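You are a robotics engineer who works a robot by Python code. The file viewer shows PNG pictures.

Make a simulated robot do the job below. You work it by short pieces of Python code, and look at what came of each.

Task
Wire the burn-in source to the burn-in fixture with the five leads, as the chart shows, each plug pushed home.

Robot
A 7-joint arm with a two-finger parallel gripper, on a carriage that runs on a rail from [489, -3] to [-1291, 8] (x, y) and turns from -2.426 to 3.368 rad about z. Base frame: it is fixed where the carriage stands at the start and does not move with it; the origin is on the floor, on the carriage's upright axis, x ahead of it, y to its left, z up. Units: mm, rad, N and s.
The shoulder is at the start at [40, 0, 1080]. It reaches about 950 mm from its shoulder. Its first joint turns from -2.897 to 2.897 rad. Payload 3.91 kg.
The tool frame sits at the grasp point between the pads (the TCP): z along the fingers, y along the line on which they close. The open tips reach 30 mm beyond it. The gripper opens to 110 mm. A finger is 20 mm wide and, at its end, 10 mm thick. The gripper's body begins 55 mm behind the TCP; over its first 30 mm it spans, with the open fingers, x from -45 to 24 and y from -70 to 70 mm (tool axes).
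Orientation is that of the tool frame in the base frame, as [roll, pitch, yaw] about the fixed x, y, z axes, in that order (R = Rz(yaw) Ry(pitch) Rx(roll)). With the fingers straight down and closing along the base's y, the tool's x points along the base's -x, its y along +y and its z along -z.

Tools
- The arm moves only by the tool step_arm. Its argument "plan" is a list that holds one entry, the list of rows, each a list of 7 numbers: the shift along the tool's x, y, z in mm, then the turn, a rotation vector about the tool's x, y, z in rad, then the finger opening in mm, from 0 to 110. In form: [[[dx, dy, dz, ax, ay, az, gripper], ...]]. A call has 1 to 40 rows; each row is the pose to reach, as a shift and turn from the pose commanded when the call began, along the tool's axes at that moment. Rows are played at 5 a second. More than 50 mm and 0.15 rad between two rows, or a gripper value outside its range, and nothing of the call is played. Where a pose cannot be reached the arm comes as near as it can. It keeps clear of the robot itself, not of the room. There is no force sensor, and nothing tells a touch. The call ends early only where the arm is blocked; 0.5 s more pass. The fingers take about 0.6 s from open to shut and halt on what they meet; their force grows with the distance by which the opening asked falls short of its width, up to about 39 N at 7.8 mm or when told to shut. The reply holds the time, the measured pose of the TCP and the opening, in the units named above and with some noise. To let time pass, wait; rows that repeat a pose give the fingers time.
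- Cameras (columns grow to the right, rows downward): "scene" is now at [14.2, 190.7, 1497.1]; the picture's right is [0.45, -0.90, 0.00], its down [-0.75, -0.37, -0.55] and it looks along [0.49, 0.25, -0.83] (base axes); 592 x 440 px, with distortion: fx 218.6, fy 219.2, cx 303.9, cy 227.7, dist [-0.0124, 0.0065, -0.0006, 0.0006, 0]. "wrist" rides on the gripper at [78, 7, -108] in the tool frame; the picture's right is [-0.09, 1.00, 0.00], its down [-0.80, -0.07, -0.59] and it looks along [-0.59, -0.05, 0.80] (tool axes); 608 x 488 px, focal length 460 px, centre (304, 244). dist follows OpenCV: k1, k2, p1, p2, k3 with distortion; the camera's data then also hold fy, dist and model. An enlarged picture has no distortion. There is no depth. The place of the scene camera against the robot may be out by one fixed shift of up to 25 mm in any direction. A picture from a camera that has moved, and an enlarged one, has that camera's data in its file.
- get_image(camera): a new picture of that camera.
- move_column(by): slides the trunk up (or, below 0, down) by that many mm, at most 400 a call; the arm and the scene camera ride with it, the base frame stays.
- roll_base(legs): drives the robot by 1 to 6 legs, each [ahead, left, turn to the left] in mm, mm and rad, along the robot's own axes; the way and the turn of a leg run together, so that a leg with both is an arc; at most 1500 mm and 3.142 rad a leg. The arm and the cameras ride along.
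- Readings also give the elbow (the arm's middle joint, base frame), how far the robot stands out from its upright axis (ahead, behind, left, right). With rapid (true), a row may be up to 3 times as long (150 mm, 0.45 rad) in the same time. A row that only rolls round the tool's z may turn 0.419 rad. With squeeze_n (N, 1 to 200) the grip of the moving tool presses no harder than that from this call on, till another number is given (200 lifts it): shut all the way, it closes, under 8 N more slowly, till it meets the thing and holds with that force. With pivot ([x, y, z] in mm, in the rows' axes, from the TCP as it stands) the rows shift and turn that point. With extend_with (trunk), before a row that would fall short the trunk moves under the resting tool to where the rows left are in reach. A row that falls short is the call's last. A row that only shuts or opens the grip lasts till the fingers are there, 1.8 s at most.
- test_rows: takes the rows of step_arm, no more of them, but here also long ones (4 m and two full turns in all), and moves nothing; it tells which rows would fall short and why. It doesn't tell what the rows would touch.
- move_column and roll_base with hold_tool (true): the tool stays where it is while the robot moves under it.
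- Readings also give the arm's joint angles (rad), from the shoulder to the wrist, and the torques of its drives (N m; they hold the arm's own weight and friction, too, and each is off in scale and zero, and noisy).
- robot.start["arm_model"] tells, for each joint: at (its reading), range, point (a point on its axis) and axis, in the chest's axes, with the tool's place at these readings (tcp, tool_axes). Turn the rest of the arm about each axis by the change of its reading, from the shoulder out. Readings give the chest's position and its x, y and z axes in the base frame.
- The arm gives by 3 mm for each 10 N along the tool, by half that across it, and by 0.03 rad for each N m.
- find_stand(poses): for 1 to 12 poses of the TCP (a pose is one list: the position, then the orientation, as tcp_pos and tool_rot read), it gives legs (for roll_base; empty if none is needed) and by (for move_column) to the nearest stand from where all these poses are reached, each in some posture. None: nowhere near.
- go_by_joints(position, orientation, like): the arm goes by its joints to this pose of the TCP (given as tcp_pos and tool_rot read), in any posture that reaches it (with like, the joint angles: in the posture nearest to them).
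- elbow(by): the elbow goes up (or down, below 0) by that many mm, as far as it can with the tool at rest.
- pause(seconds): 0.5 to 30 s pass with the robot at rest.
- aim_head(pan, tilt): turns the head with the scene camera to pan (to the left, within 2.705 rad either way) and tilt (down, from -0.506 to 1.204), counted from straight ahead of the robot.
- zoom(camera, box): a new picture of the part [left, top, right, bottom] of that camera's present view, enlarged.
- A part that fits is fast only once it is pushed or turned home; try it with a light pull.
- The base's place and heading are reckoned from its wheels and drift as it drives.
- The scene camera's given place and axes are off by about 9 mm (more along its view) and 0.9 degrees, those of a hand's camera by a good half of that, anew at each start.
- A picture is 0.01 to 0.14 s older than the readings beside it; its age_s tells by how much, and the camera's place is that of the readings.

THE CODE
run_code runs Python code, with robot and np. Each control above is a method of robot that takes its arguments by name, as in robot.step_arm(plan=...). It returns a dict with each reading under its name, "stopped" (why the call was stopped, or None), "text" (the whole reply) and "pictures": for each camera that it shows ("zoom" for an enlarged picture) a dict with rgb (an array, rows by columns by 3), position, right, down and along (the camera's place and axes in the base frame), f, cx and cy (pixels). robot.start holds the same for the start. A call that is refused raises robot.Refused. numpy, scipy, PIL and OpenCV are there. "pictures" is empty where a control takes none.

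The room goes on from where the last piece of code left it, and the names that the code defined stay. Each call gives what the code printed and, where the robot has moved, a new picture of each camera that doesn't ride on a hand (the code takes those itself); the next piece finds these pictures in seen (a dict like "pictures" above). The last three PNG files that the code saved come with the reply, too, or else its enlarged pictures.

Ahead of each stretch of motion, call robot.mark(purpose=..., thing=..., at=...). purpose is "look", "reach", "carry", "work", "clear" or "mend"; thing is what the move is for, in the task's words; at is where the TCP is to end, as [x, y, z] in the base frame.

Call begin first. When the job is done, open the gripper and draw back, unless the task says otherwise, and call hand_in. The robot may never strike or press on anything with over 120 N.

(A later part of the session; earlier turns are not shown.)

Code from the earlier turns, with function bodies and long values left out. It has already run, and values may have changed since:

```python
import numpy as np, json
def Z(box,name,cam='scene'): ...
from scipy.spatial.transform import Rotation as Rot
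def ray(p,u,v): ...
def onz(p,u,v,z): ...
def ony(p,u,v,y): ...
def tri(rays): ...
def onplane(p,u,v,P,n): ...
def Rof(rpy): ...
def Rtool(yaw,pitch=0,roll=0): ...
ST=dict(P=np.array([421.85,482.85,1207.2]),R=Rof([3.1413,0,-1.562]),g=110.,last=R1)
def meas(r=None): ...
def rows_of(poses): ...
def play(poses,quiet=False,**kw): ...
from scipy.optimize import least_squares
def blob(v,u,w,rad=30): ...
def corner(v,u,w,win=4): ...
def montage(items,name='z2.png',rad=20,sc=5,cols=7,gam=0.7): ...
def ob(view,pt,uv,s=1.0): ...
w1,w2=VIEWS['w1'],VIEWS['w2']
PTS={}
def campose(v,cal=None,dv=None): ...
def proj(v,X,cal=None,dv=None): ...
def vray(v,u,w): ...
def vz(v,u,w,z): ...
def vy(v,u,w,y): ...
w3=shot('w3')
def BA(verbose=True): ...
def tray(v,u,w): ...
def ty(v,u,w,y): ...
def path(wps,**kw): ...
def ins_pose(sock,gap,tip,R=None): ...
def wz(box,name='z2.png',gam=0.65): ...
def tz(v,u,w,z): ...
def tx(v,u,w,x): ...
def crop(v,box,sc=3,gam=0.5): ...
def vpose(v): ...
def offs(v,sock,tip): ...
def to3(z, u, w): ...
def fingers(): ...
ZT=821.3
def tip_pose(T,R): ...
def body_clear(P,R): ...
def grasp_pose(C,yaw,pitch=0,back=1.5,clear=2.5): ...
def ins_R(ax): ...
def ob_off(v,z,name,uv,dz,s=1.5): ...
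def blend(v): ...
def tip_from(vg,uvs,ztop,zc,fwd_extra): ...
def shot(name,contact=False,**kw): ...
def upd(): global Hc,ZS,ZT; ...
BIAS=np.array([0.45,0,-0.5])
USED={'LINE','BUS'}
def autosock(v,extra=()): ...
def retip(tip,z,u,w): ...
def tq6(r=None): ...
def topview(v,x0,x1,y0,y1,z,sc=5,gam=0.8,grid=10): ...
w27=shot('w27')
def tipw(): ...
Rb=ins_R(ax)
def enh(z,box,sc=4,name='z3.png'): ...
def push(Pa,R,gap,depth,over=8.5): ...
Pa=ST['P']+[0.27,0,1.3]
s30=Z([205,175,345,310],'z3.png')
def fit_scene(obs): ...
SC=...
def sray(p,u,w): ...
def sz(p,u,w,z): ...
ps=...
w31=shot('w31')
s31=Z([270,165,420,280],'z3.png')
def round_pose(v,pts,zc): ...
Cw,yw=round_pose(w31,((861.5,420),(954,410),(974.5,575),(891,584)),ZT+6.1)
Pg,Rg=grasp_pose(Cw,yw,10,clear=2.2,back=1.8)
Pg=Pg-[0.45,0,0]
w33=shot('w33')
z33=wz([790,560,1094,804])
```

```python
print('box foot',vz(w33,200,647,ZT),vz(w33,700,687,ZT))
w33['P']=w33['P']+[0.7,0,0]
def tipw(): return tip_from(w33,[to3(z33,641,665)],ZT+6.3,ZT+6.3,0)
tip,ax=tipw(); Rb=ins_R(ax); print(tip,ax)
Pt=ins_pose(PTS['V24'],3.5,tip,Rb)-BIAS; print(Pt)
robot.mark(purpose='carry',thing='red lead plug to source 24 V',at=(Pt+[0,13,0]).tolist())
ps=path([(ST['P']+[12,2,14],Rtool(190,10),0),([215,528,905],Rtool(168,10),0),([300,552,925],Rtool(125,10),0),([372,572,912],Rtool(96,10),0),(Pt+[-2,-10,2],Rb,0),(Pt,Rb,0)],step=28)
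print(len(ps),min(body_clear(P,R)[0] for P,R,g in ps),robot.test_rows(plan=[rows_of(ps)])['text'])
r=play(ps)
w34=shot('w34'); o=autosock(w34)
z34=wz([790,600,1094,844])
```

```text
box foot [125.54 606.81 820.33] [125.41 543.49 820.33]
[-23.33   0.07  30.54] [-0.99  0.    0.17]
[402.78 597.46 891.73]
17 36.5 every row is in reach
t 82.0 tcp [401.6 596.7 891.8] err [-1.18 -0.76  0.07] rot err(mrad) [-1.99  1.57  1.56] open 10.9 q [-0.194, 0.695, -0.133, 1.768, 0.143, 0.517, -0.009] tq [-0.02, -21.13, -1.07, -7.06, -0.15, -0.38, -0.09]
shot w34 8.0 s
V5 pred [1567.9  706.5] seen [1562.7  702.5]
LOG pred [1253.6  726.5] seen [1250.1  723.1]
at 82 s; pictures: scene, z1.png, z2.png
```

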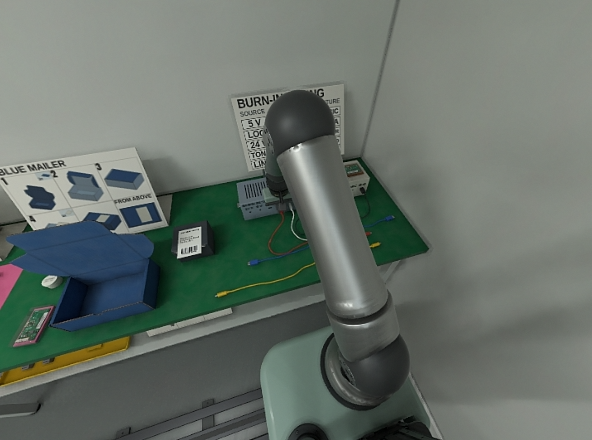

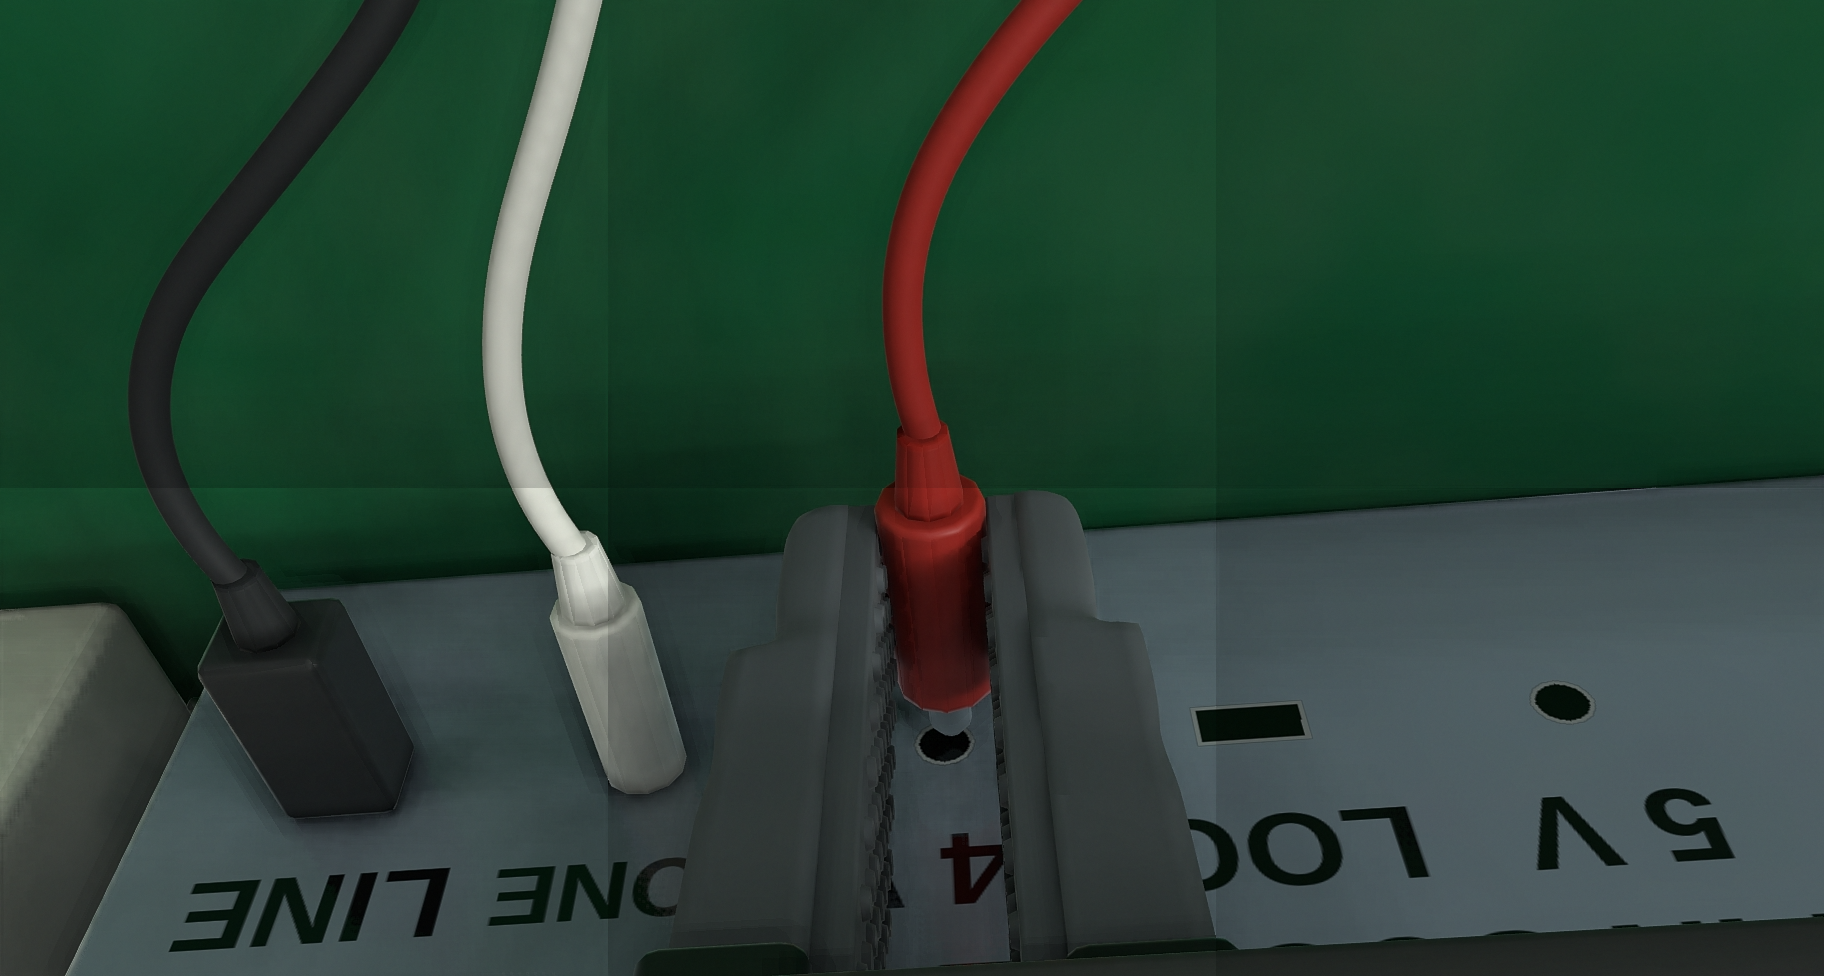

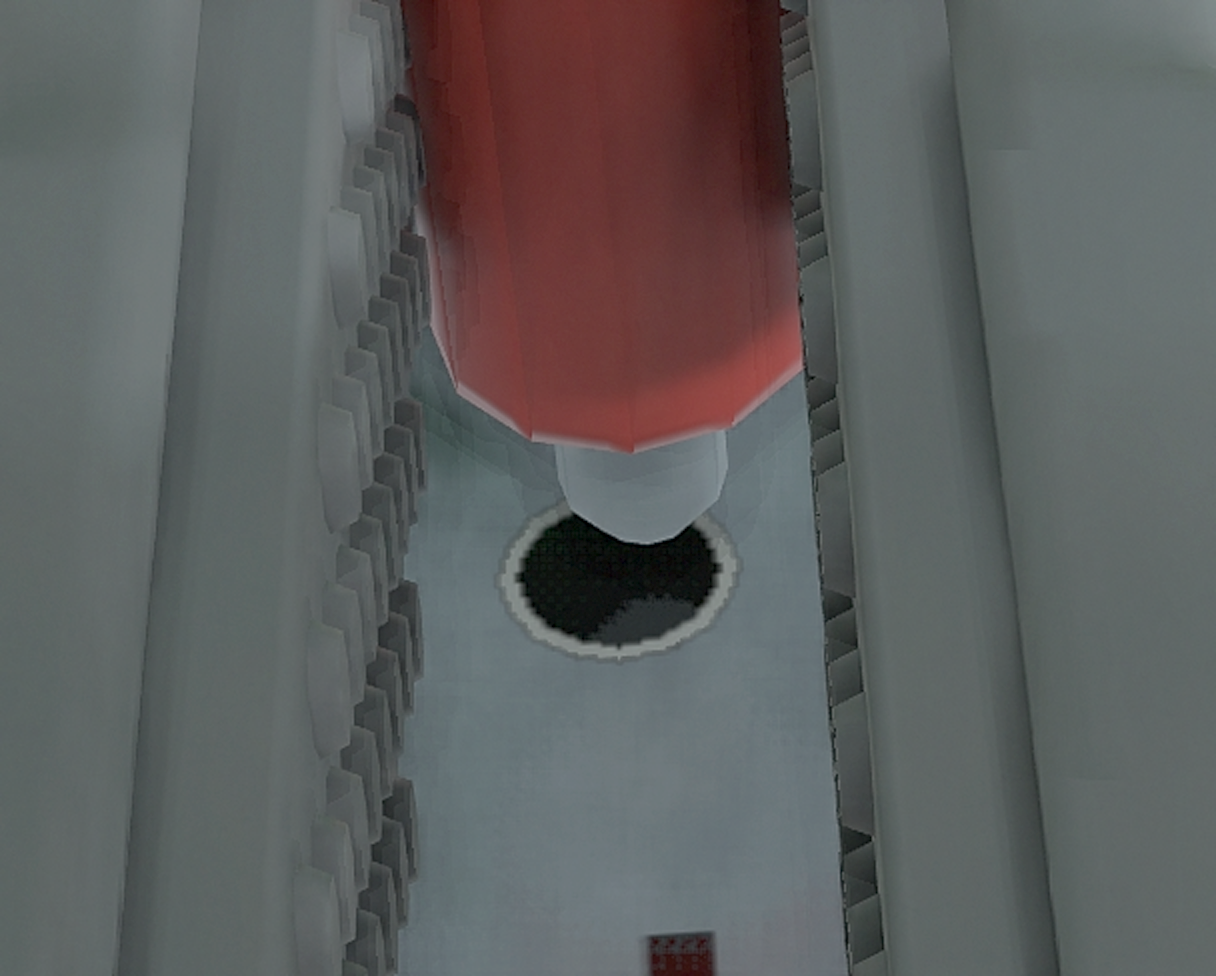

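```python
ob('w34','V24',to3(z34,619,574)); SD=BA(False); upd()
tip,ax=tipw(); tip=retip(tip,z34,641,505); d=offs(w34,'V24',tip); m=PTS['V24']-vy(z34,648,570.5,PTS['V24'][1]); print(d,m)
dz=0.4*d[2]+0.6*(m[2]-0.3); gap=d[1]-(dz-d[2])*1.05; print(dz,gap)
Pa=ST['P']+[0.5*(d[0]+m[0]),0,dz]
robot.mark(purpose='work',thing='red lead plug into source 24 V',at=(Pa+[0,gap+9,0]).tolist())
ok=push(Pa,Rb,gap,9,over=9)
w35=shot('w35',contact=True); o=autosock(w35)
z35=wz([790,600,1094,844])
SD=BA(False); upd(); tip,ax=tipw(); tip=retip(tip,z34,641,505); print(offs(w35,'V24',tip))
print('pin length',np.linalg.norm(vz(z33,641,665,ZT+6.3)-vz(z33,622,474,ZT+6.3)))
```

```text
cost 37.9 n 204 t [  82.67    4.83 -113.57] +- [0.46 0.38 1.05] rot [-3.96 -2.34 -5.72] +- [1.65 1.3  1.24] fs 1.0023
[ 1.03  3.93 -0.78] [ 1.02  0.   -0.  ]
-0.4928514253206958 3.636452193044746
t 83.2 tcp [403.9 602.4 892.2] err [ 0.09 -2.19  0.96] rot err(mrad) [-3.99  4.54  2.07] open 10.9 q [-0.188, 0.707, -0.133, 1.744, 0.141, 0.532, -0.012] tq [-0.05, -21.16, -1.15, -8.7, -0.05, -1.27, -0.1]
t 84.5 tcp [403.4 609.8 891.7] err [-0.41 -9.29  0.46] rot err(mrad) [-24.99   2.64   0.7 ] open 10.9 q [-0.183, 0.733, -0.133, 1.689, 0.14, 0.585, -0.01] tq [1.98, -23.82, -1.98, -18.01, -0.03, -5.94, -0.15]
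dtq -5.5600000000000005
shot w35 6.7 s
V5 pred [1599.8  636.8] seen [1600.4  633. ]
LOG pred [1269.2  659.2] seen [1269.2  655.3]
cost 38.4 n 208 t [  82.62    4.89 -113.42] +- [0.46 0.37 1.04] rot [-3.84 -2.26 -6.06] +- [1.64 1.29 1.19] fs 1.0023
[-0.1  -8.57 -0.03]
pin length 8.65695062037106
at 85 s; pictures: scene, z1.png, z2.png
```

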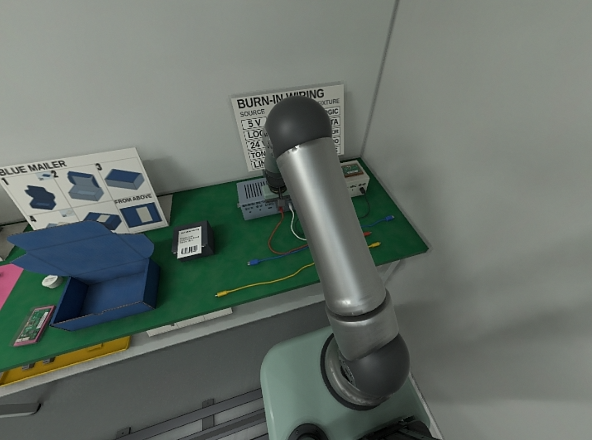

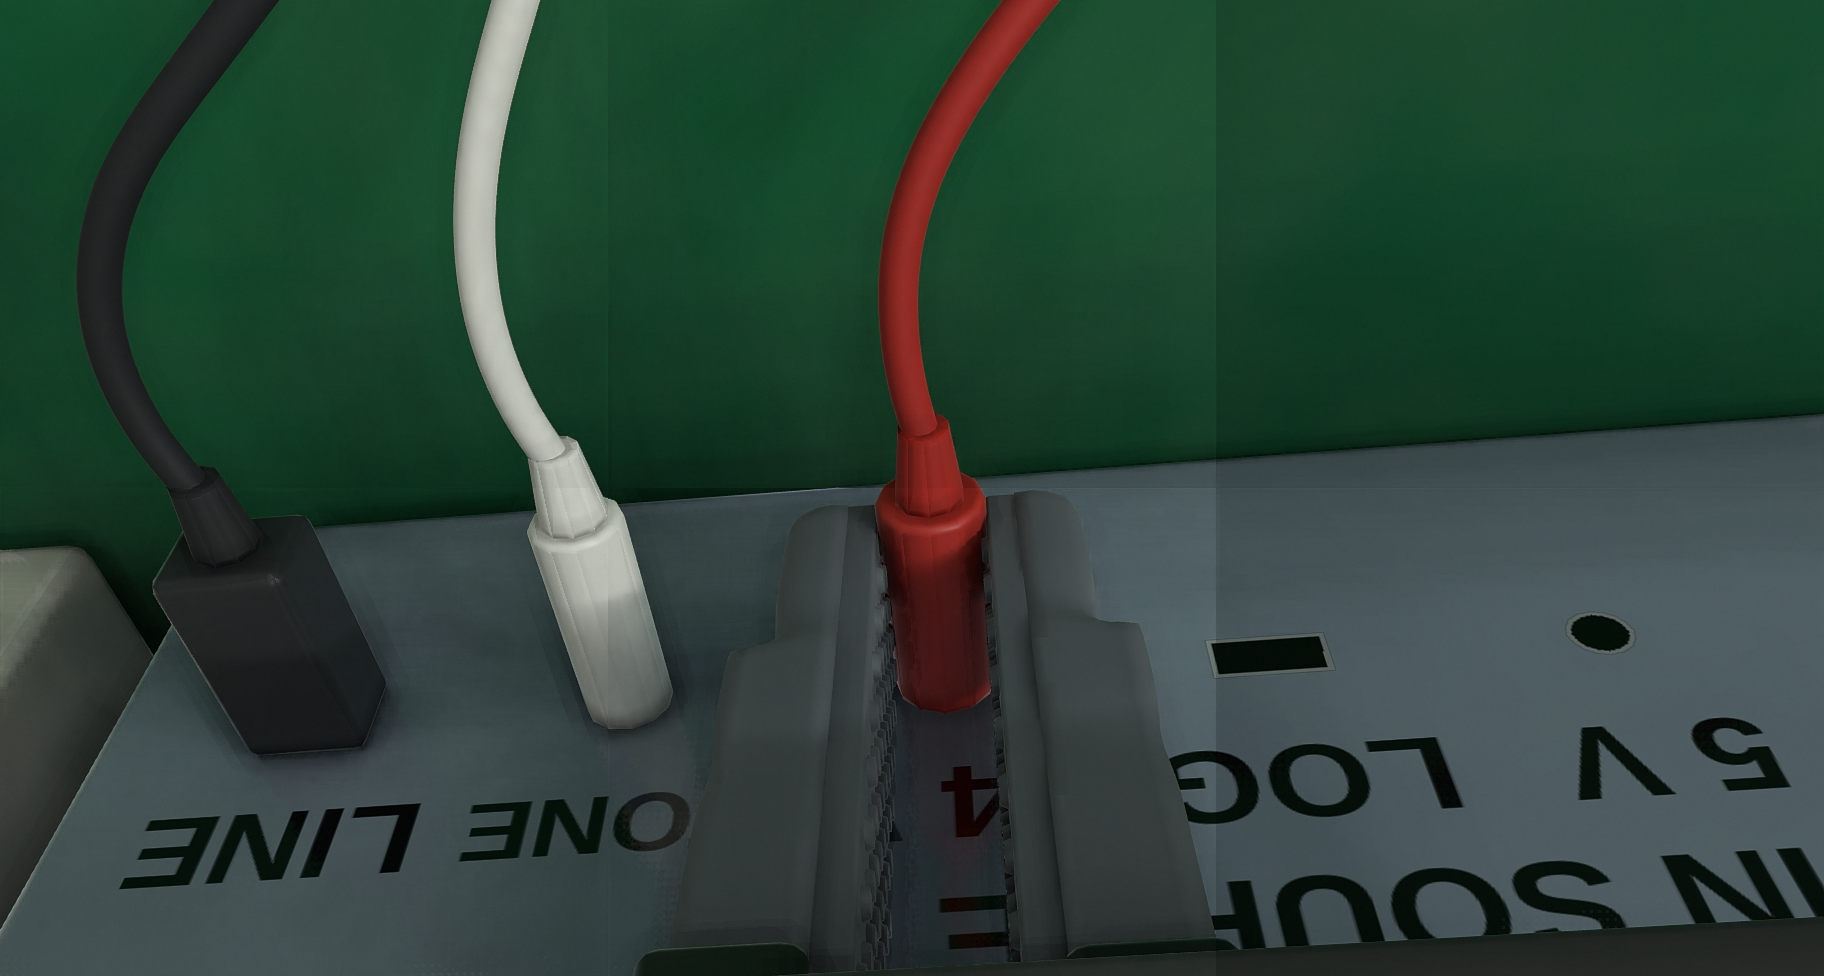

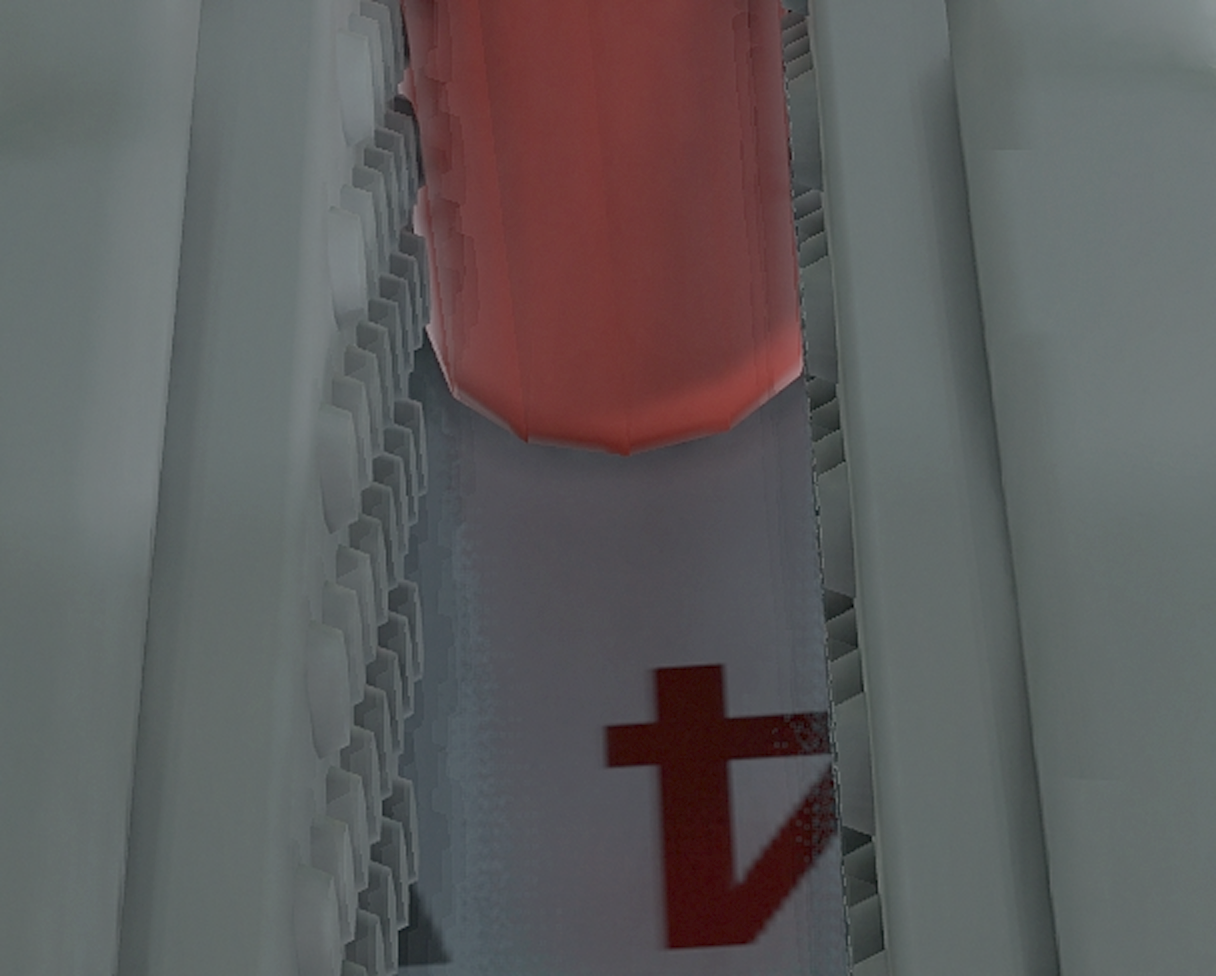

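```python
robot.mark(purpose='work',thing='light pull on red lead plug in 24 V',at=(Pa+[0,10.7,0]).tolist())
r=play([(Pa+[0,s,0],Rb,0) for s in (17,12.7,10.7)])
w36=shot('w36',contact=True,save=None); o=autosock(w36)
z36=wz([790,600,1094,844])
SD=BA(False); upd(); tip,ax=tipw(); tip=retip(tip,z34,641,505); print(offs(w35,'V24',tip),offs(w36,'V24',tip))
s36=Z([205,175,345,310],'z3.png')
print('red R',sz(s31,361,267.5,ZT+6.1),sz(s31,390,263.5,ZT+6.1),'yel R',sz(s31,401,311,ZT+6.1),sz(s31,429,302.5,ZT+6.1),'blue R',sz(s31,455,209,ZT+4.5),sz(s31,478,202,ZT+4.5), 'BUS',sz(s31,359,92,ZS))
```

```text
t 85.3 tcp [402.  610.3 891.3] err [-1.81  2.14  0.06] rot err(mrad) [0.01 4.52 2.08] open 10.9 q [-0.182, 0.717, -0.129, 1.721, 0.141, 0.538, -0.016] tq [0.88, -21.99, -1.53, -5.69, -0.18, 0.38, -0.07]
shot w36 7.6 s
V5 pred [1589.2  629.2] seen [1600.9  634.1]
LOG pred [1257.8  651.9] seen [1269.8  656.4]
cost 42.3 n 212 t [  82.6     4.72 -113.53] +- [0.45 0.37 1.03] rot [-4.18 -2.2  -5.72] +- [1.63 1.29 1.15] fs 1.0018
[-0.12 -8.52 -0.1 ] [ 0.09 -9.01  0.33]
red R [678.45 430.23 826.49] [708.37 426.66 826.49] yel R [692.96 372.49 826.49] [723.37 373.79 826.49] blue R [807.06 473.12 824.89] [835.23 474.97 824.89] BUS [760.74 627.94 865.29]
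at 85 s; pictures: scene, z2.png, z3.png
```

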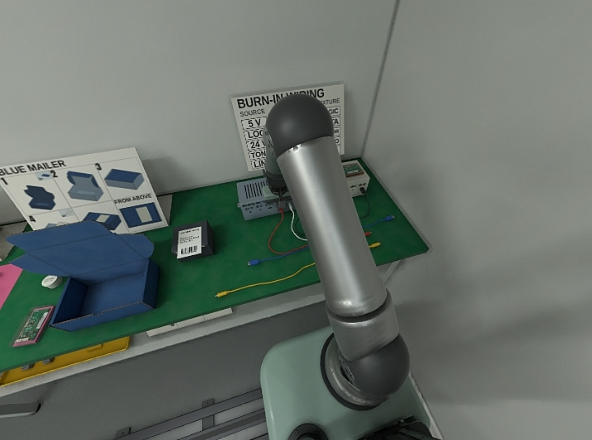

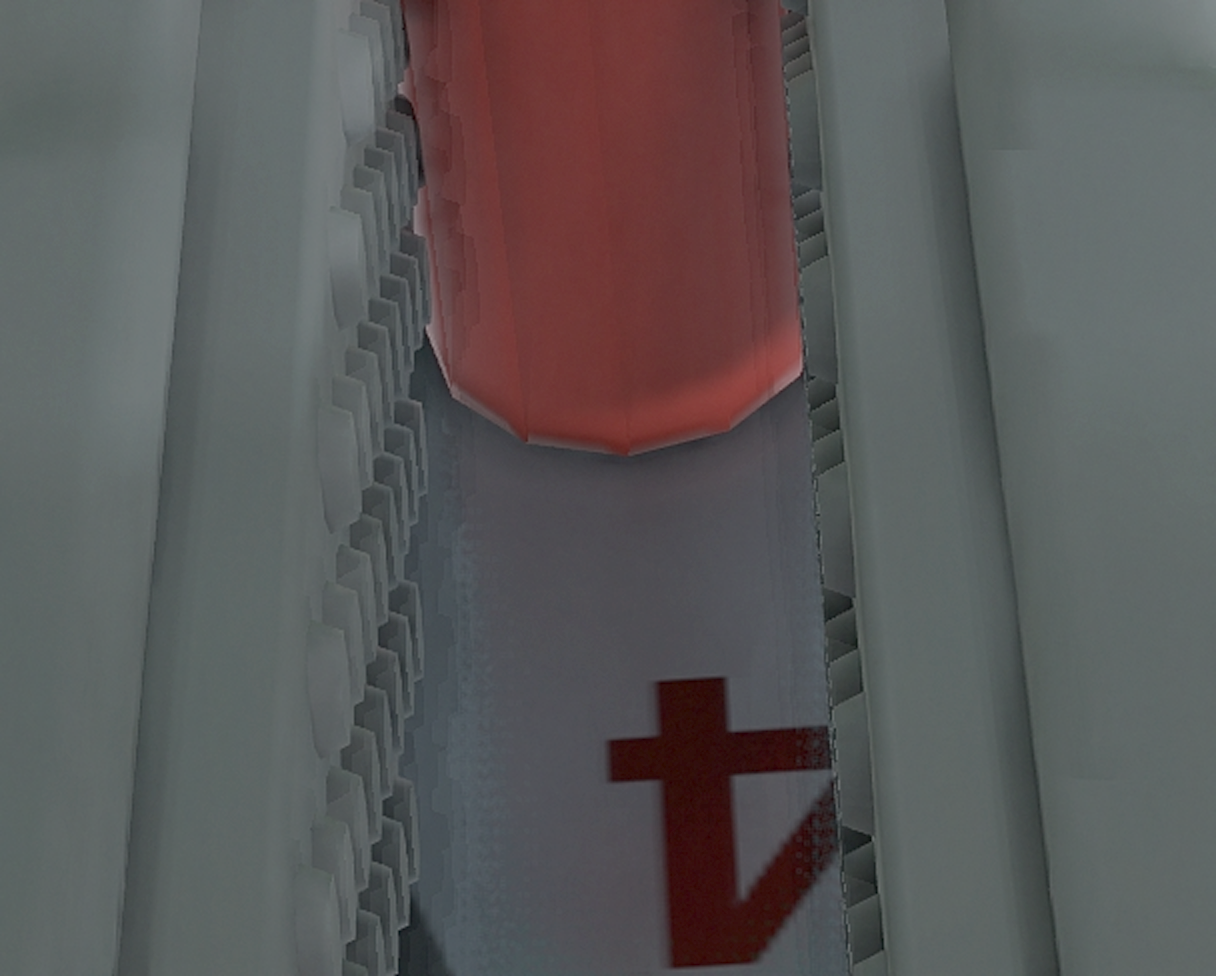

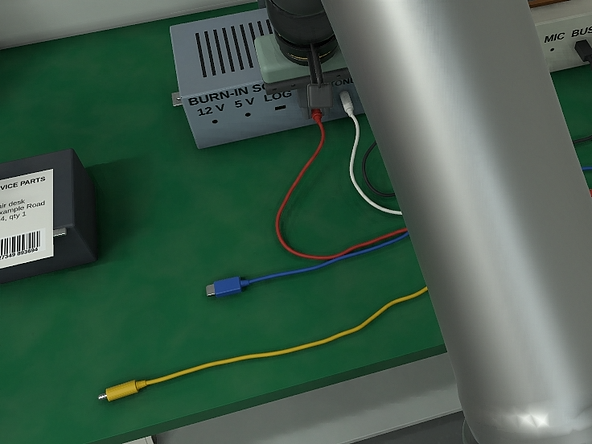

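```python
USED.add('V24')
def box_pose(v,pts,zc):
    A,B,C_,D=[vz(v,u,w,zc) for u,w in pts]; d=C_+D-A-B; Cw=(A+B+C_+D)/4; yw=np.degrees(np.arctan2(d[1],d[0]))
    print('centre',Cw,'yaw',round(yw,1),'len',round(np.linalg.norm(d)/2,1),'w',np.linalg.norm(A-B).round(1),np.linalg.norm(C_-D).round(1)); return Cw,yw
Cw,yw=box_pose(w27,((1337,716),(1466,705),(1445,864),(1324,875)),ZT+8.6)
robot.mark(purpose='clear',thing='red lead plug in 24 V',at=(Pa+[0,5,35]).tolist())
r=play([(Pa+[0,12.6,0],Rb,23),(Pa+[0,12.6,0],Rb,23)],quiet=True)
Pg,Rg=grasp_pose(Cw,yw,0,clear=2.0,back=1.8); Pg=Pg-[0.45,0,0]
robot.mark(purpose='reach',thing='blue lead, source-end plug',at=Pg.tolist())
ps=path([(Pa+[-2,3,30],Rb,23),([340,530,935],Rtool(130,5),32),([280,452,905],Rtool(177,1),32),(Pg+[1,1,26],Rg,32)],step=32)
print(len(ps),robot.test_rows(plan=[rows_of(ps+[(Pg,Rg,32)])])['text'])
r=play(ps)
w37=shot('w37')
```

```text
centre [261.37 428.26 828.99] yaw -174.7 len 26.2 w 15.3 15.7
16 every row is in reach
t 89.6 tcp [262.7 429.6 877.7] err [-1.59 -0.08 -0.19] rot err(mrad) [-1.4  -2.14 -0.84] open 31.9 q [-0.23, 0.576, 0.26, 2.089, -0.291, 0.513, -0.949] tq [0.71, -17.88, 1.56, -5.91, 0.02, -0.05, -0.16]
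shot w37 6.5 s
at 90 s; pictures: scene, z1.png
```

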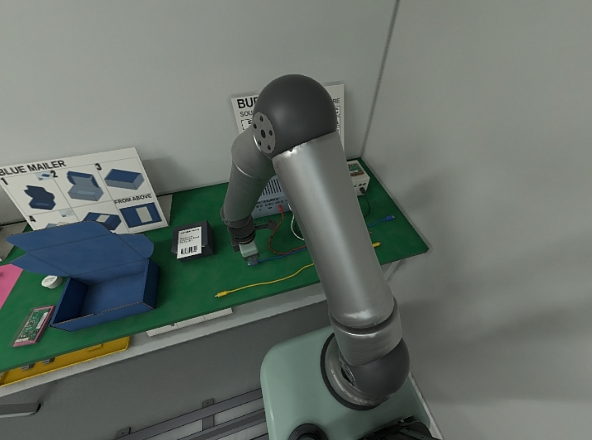

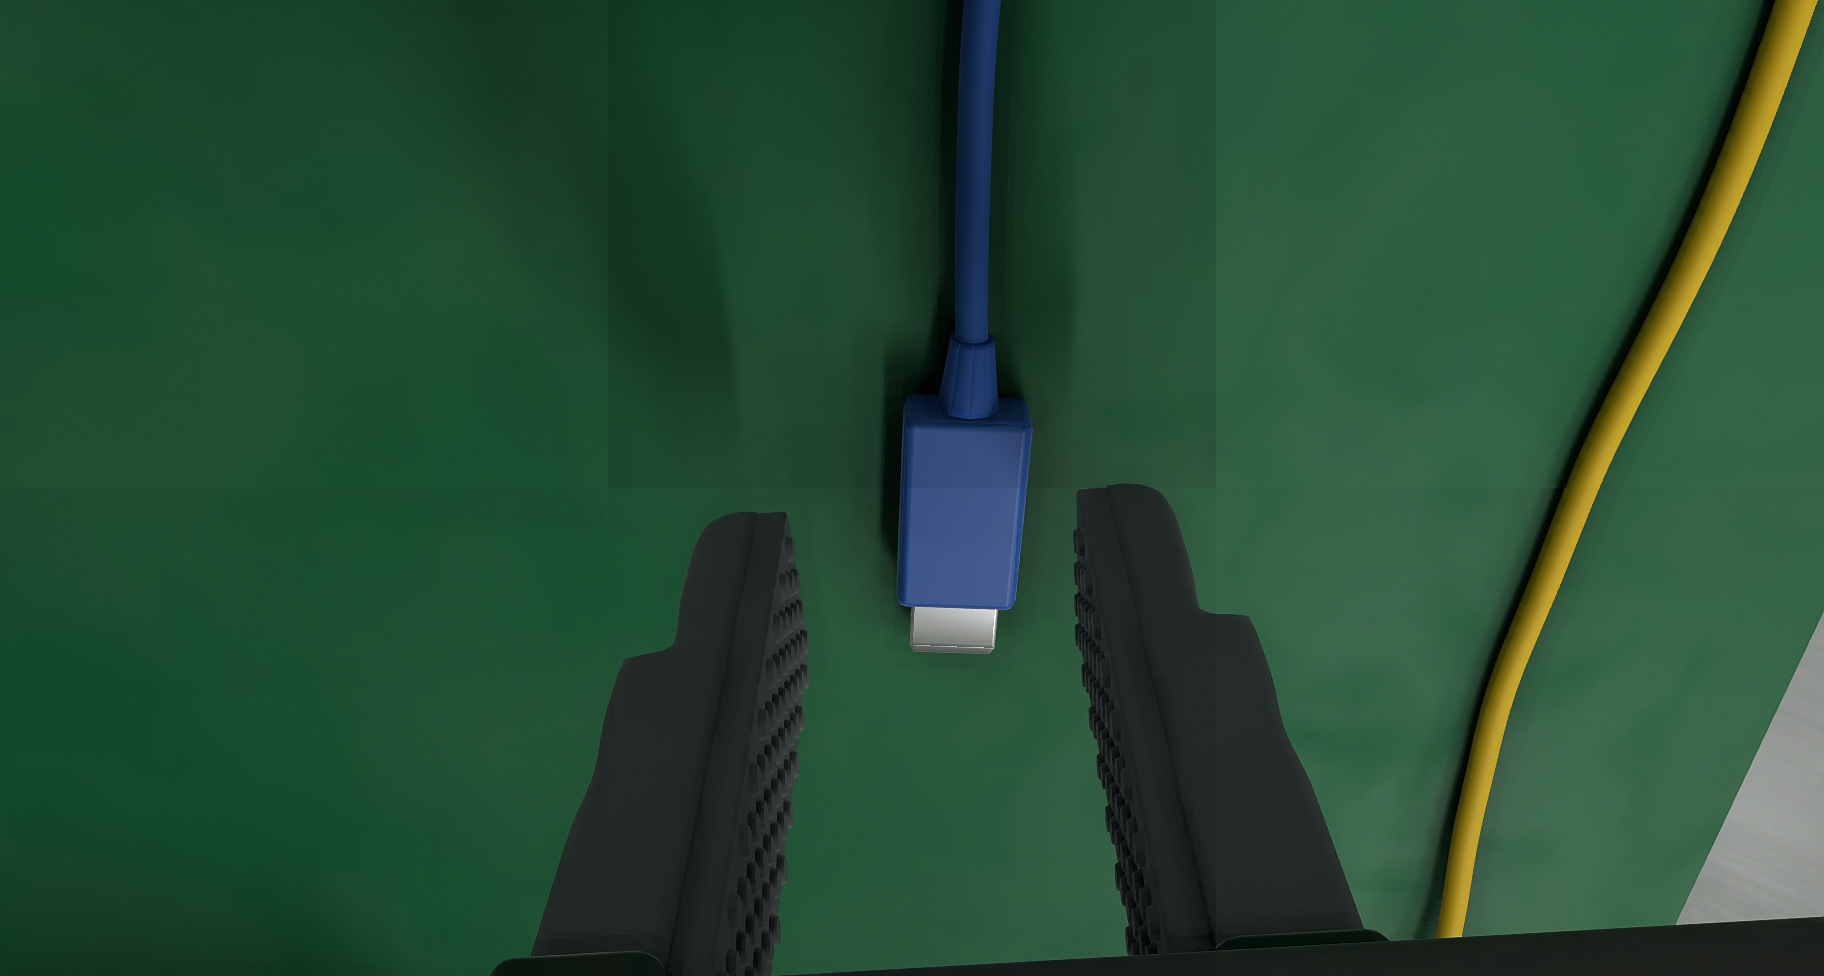

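```python
Cw,yw=box_pose(w37,((904,422),(1031,424),(1016,606),(898,603)),ZT+8.6)
Pg,Rg=grasp_pose(Cw,yw,0,clear=2.0,back=2.0); Pg=Pg-[0.0,0,0]; print(Pg)
robot.mark(purpose='reach',thing='blue lead, source-end plug',at=Pg.tolist())
r=play(path([(Pg+[0,0,10],Rg,32),(Pg,Rg,32)],step=15)+[(Pg,Rg,0)])
w38=shot('w38'); z38=wz([790,600,1094,844])
```

```text
centre [261.27 426.1  828.99] yaw 178.7 len 26.5 w 15.9 16.1
[263.87 426.23 851.89]
t 91.1 tcp [262.7 426.6 851.4] err [-1.17  0.37 -0.49] rot err(mrad) [-3.62 -0.91 -3.85] open 15.3 q [-0.278, 0.628, 0.206, 2.094, -0.281, 0.449, -0.836] tq [0.41, -18.08, 0.97, -5.12, -0.08, -0.17, -0.14]
shot w38 6.4 s
at 91 s; pictures: scene, z1.png, z2.png
```

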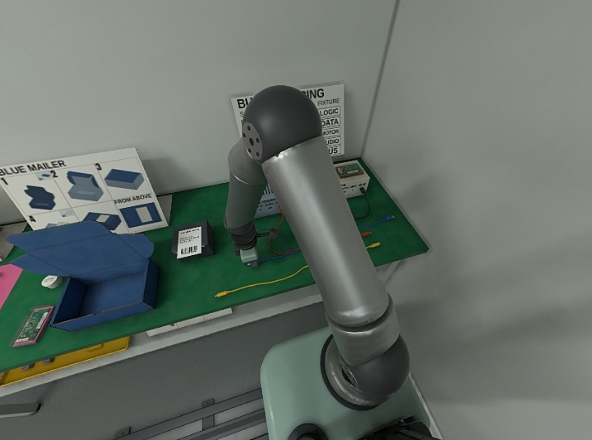

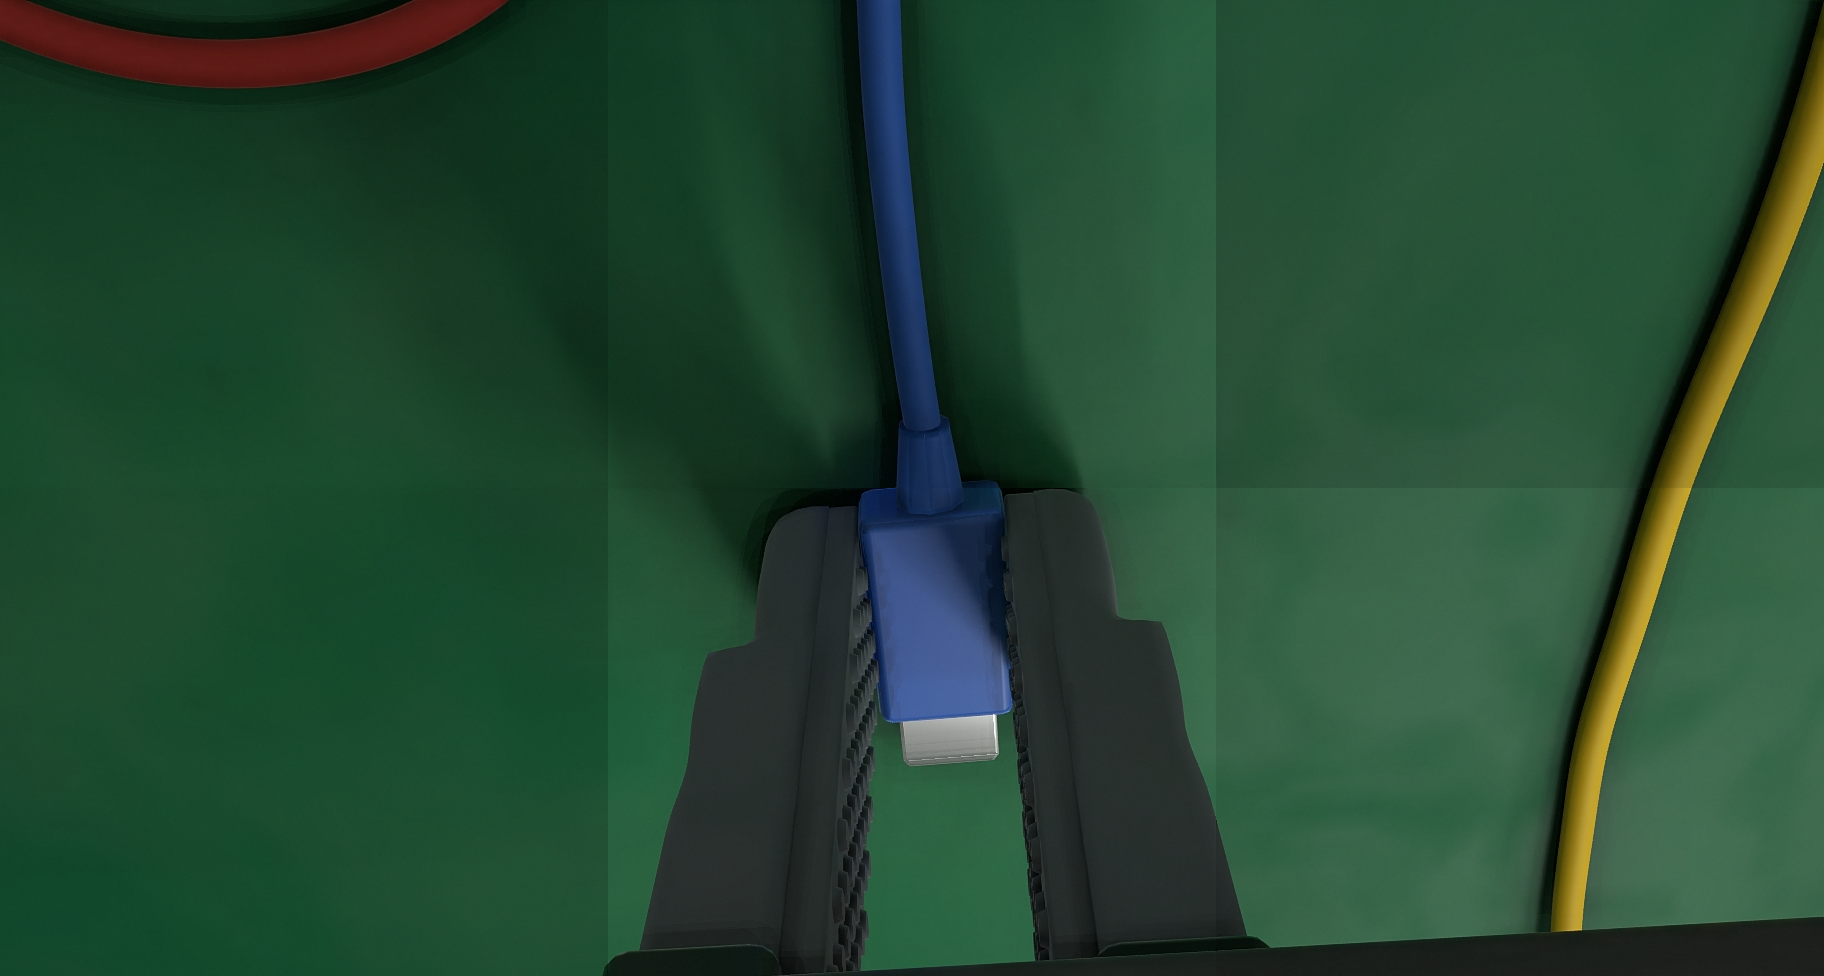

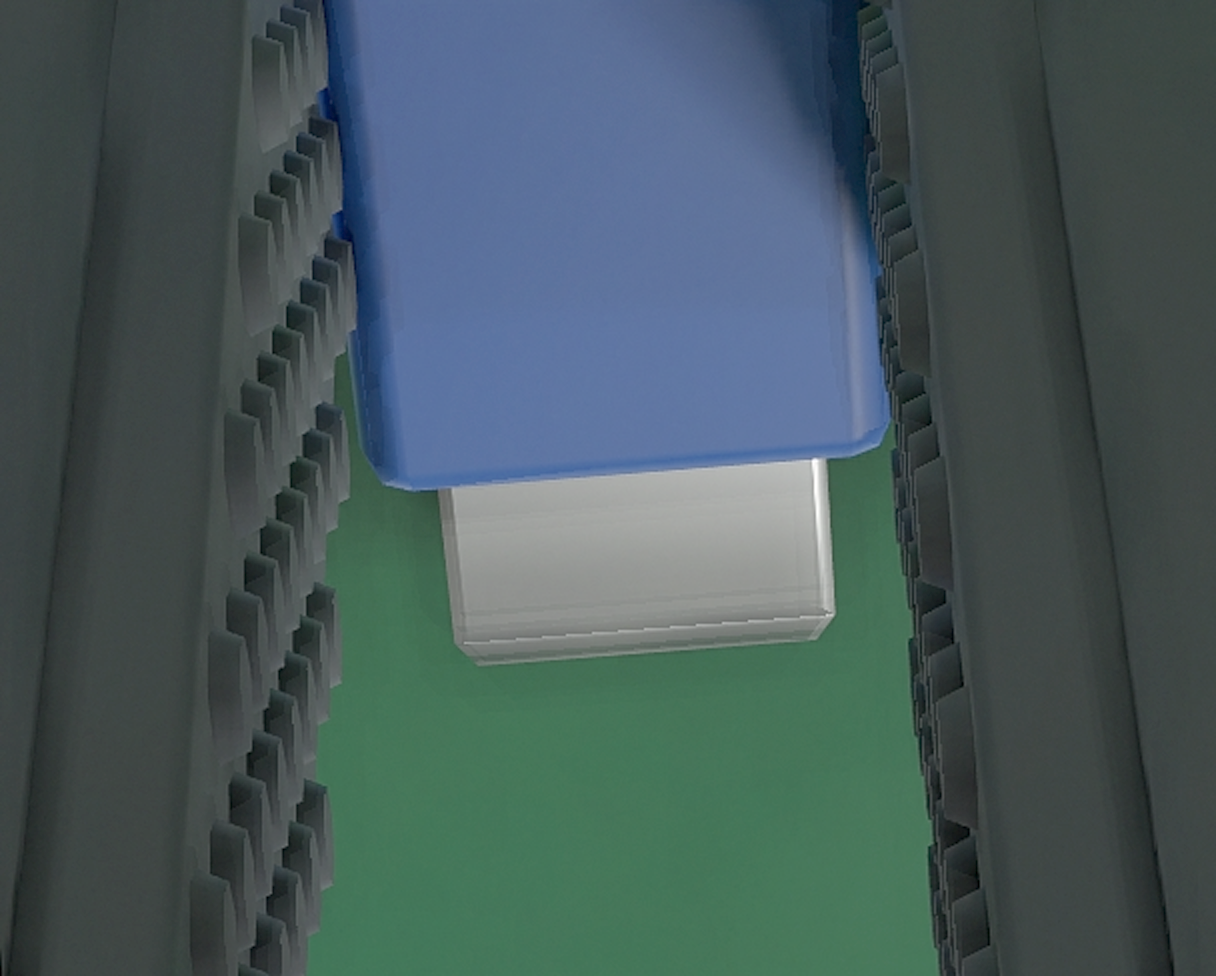

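```python
def tipw(): return tip_from(w38,[to3(z38,478,666),to3(z38,817,639)],ZT+4.4+1.65,ZT+4.4,0)
tip,ax=tipw(); Rb=ins_R(ax); print(tip,ax, np.linalg.norm(vz(z38,456,643,ZT+6.6)-vz(z38,834,612,ZT+6.6)))
Pt=ins_pose(PTS['LOG'],3.0,tip,Rb)-[0,0,-0.5]; print(Pt)
robot.mark(purpose='carry',thing='blue lead plug to source LOG',at=(Pt+[0,13,0]).tolist())
ps=path([(ST['P']+[2,6,28],Rtool(175),0),([295,500,918],Rtool(130),0),([345,565,912],Rtool(97),0),(Pt+[-2,-10,2],Rb,0),(Pt,Rb,0)],step=26)
print(len(ps),min(body_clear(P,R)[0] for P,R,g in ps),robot.test_rows(plan=[rows_of(ps)])['text'])
r=play(ps)
w39=shot('w39'); o=autosock(w39)
z39=wz([790,620,1094,864])
```

```text
[-25.18  -0.03  26.58] [-1.  0. -0.] 11.941274028988968
[363.14 601.38 892.22]
16 31.2 every row is in reach
t 94.7 tcp [362.5 602.2 890.6] err [-0.64  0.82 -1.62] rot err(mrad) [ 3.99 -1.61 -1.71] open 15.3 q [-0.241, 0.777, -0.12, 1.588, 0.117, 0.78, 0.082] tq [0.07, -23.27, -0.6, -7.48, -0.07, -0.17, -0.1]
shot w39 6.8 s
V12 pred [1589.9  732.4] seen [1587.5  731.1]
V5 pred [1267.8  752.7] seen [1265.2  751. ]
at 95 s; pictures: scene, z1.png, z2.png
```

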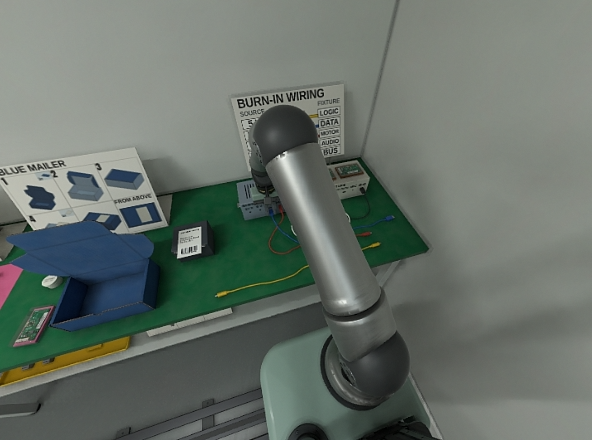

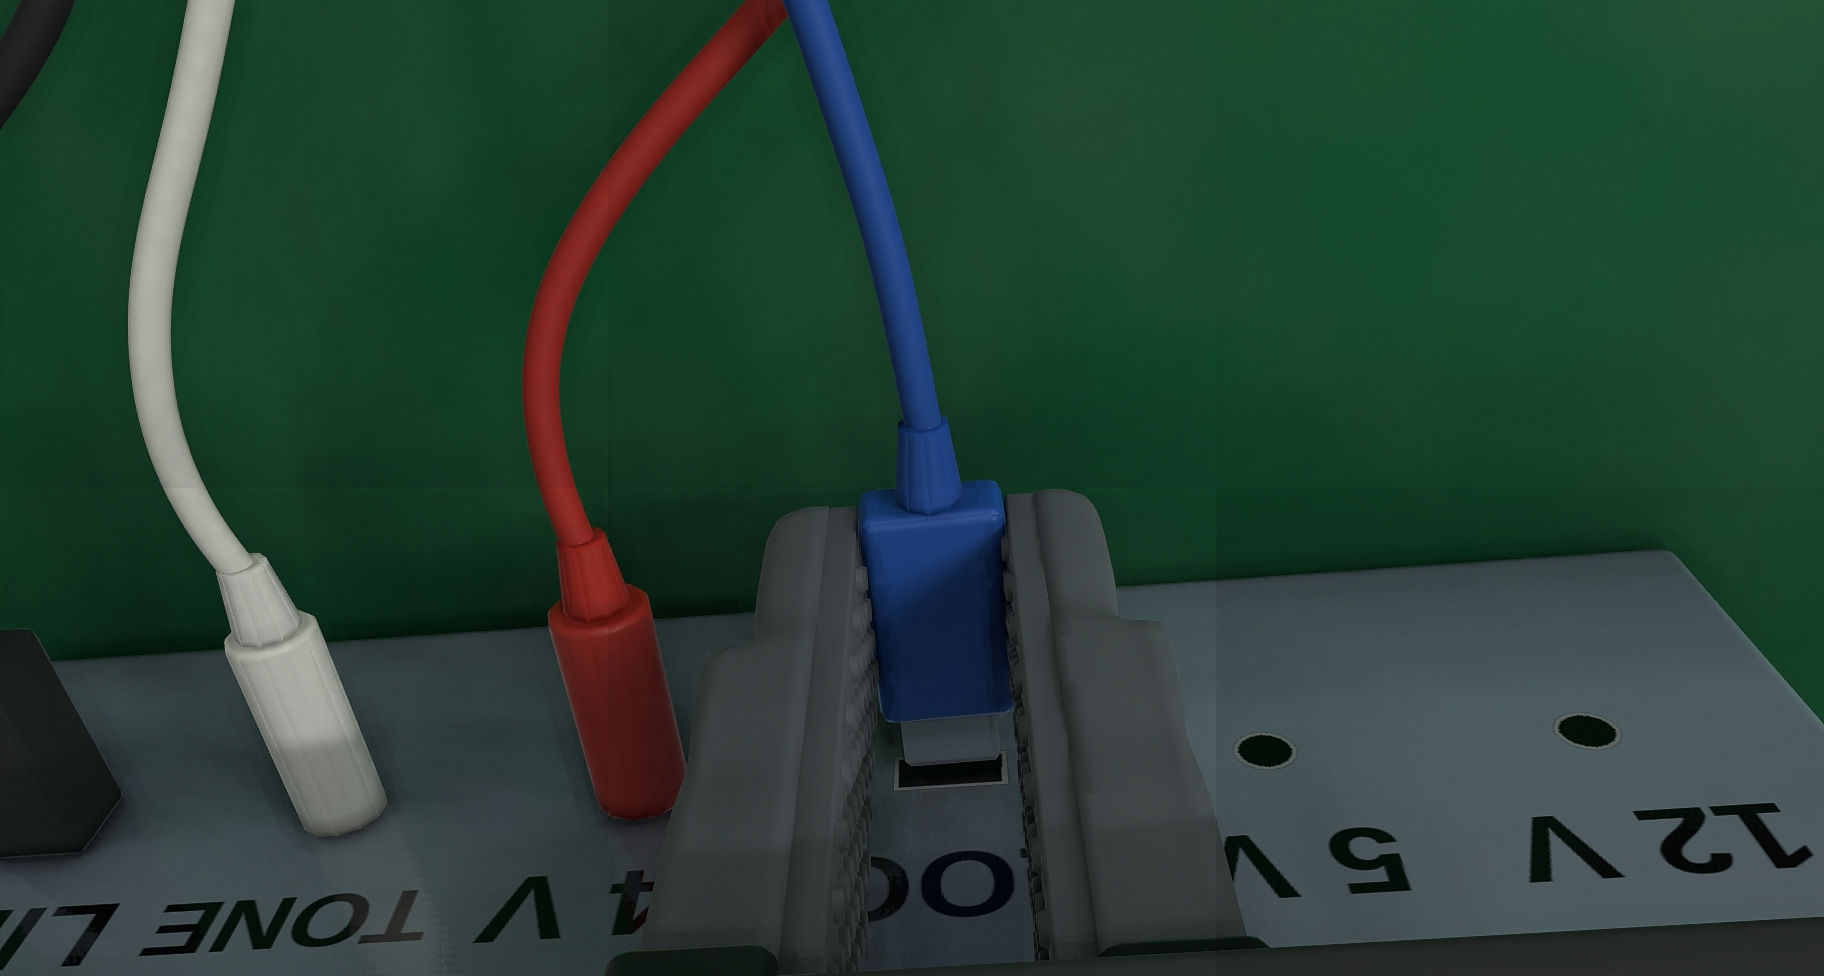

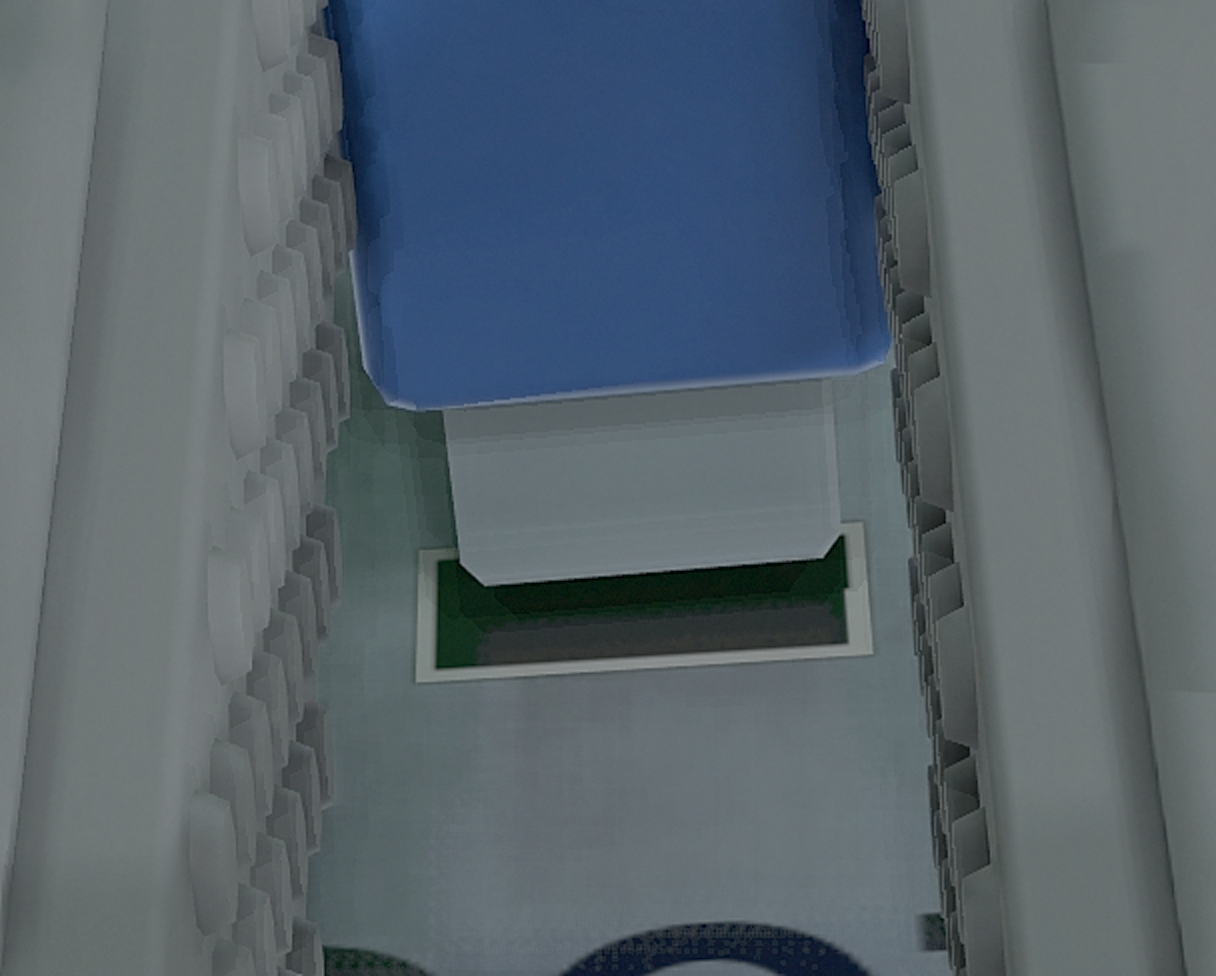

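```python
def plan_in(v,z,name,sock_uv,tip,mid_uv,wm=0.5):
    d=offs(v,name,tip); m=PTS[name]-vy(z,*mid_uv,PTS[name][1]); o,dr=vray(z,*mid_uv); k=abs(dr[1]/dr[2])
    dz=(1-wm)*d[2]+wm*(m[2]-0.3); gap=d[1]-(dz-d[2])*k; print('fit',d,'mirror',m,'-> dz',round(dz,2),'gap',round(gap,2))
    return ST['P']+[0.5*(d[0]+m[0]),0,dz],gap
ob('w39','LOG',to3(z39,641.5,602)); SD=BA(False); upd()
def tipn():
    t,_=tipw(); return t+[0,0.2,0]
tip=tipn()
Pa,gap=plan_in(w39,z39,'LOG',None,tip,(656.5,592))
print('metal length',np.linalg.norm(vz(z38,647,652,ZT+6.05)-vz(z38,632,475,ZT+8.5)))
robot.mark(purpose='work',thing='blue lead plug into source LOG',at=(Pa+[0,gap+10,0]).tolist())
ok=push(Pa,Rb,gap,10,over=9)
w40=shot('w40',contact=True); o=autosock(w40)
z40=wz([790,620,1094,864])
SD=BA(False); upd(); tip=tipn(); print(offs(w40,'LOG',tip))
```

```text
cost 42.8 n 218 t [  82.61    4.81 -113.55] +- [0.44 0.35 1.02] rot [-4.03 -2.17 -5.92] +- [1.62 1.28 1.13] fs 1.002
fit [0.46 2.25 0.35] mirror [0.44 0.   0.52] -> dz 0.28 gap 2.3
metal length 9.072690556479744
t 95.8 tcp [363.4 605.2 892.2] err [-0.2  -1.99 -0.3 ] rot err(mrad) [-1.01 -2.59  1.29] open 15.3 q [-0.236, 0.785, -0.119, 1.569, 0.117, 0.796, 0.079] tq [1.26, -23.08, -1.17, -8.94, -0.14, -0.79, -0.14]
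t 97.3 tcp [363.  614.7 893.1] err [-0.6  -7.99  0.6 ] rot err(mrad) [-24.    -0.5   -0.71] open 15.3 q [-0.229, 0.815, -0.117, 1.508, 0.117, 0.852, 0.079] tq [2.78, -27.41, -2.81, -17.89, -0.28, -5.5, -0.17]
dtq -5.33
shot w40 6.6 s
V12 pred [1603.3  644.9] seen [1607.4  655.9]
V5 pred [1269.5  666.9] seen [1272.8  676.7]
cost 46.1 n 222 t [  82.67    4.67 -113.36] +- [0.44 0.35 1.02] rot [-4.43 -2.26 -5.58] +- [1.61 1.28 1.12] fs 1.0017
[ 0.11 -8.81 -0.04]
at 97 s; pictures: scene, z1.png, z2.png
```

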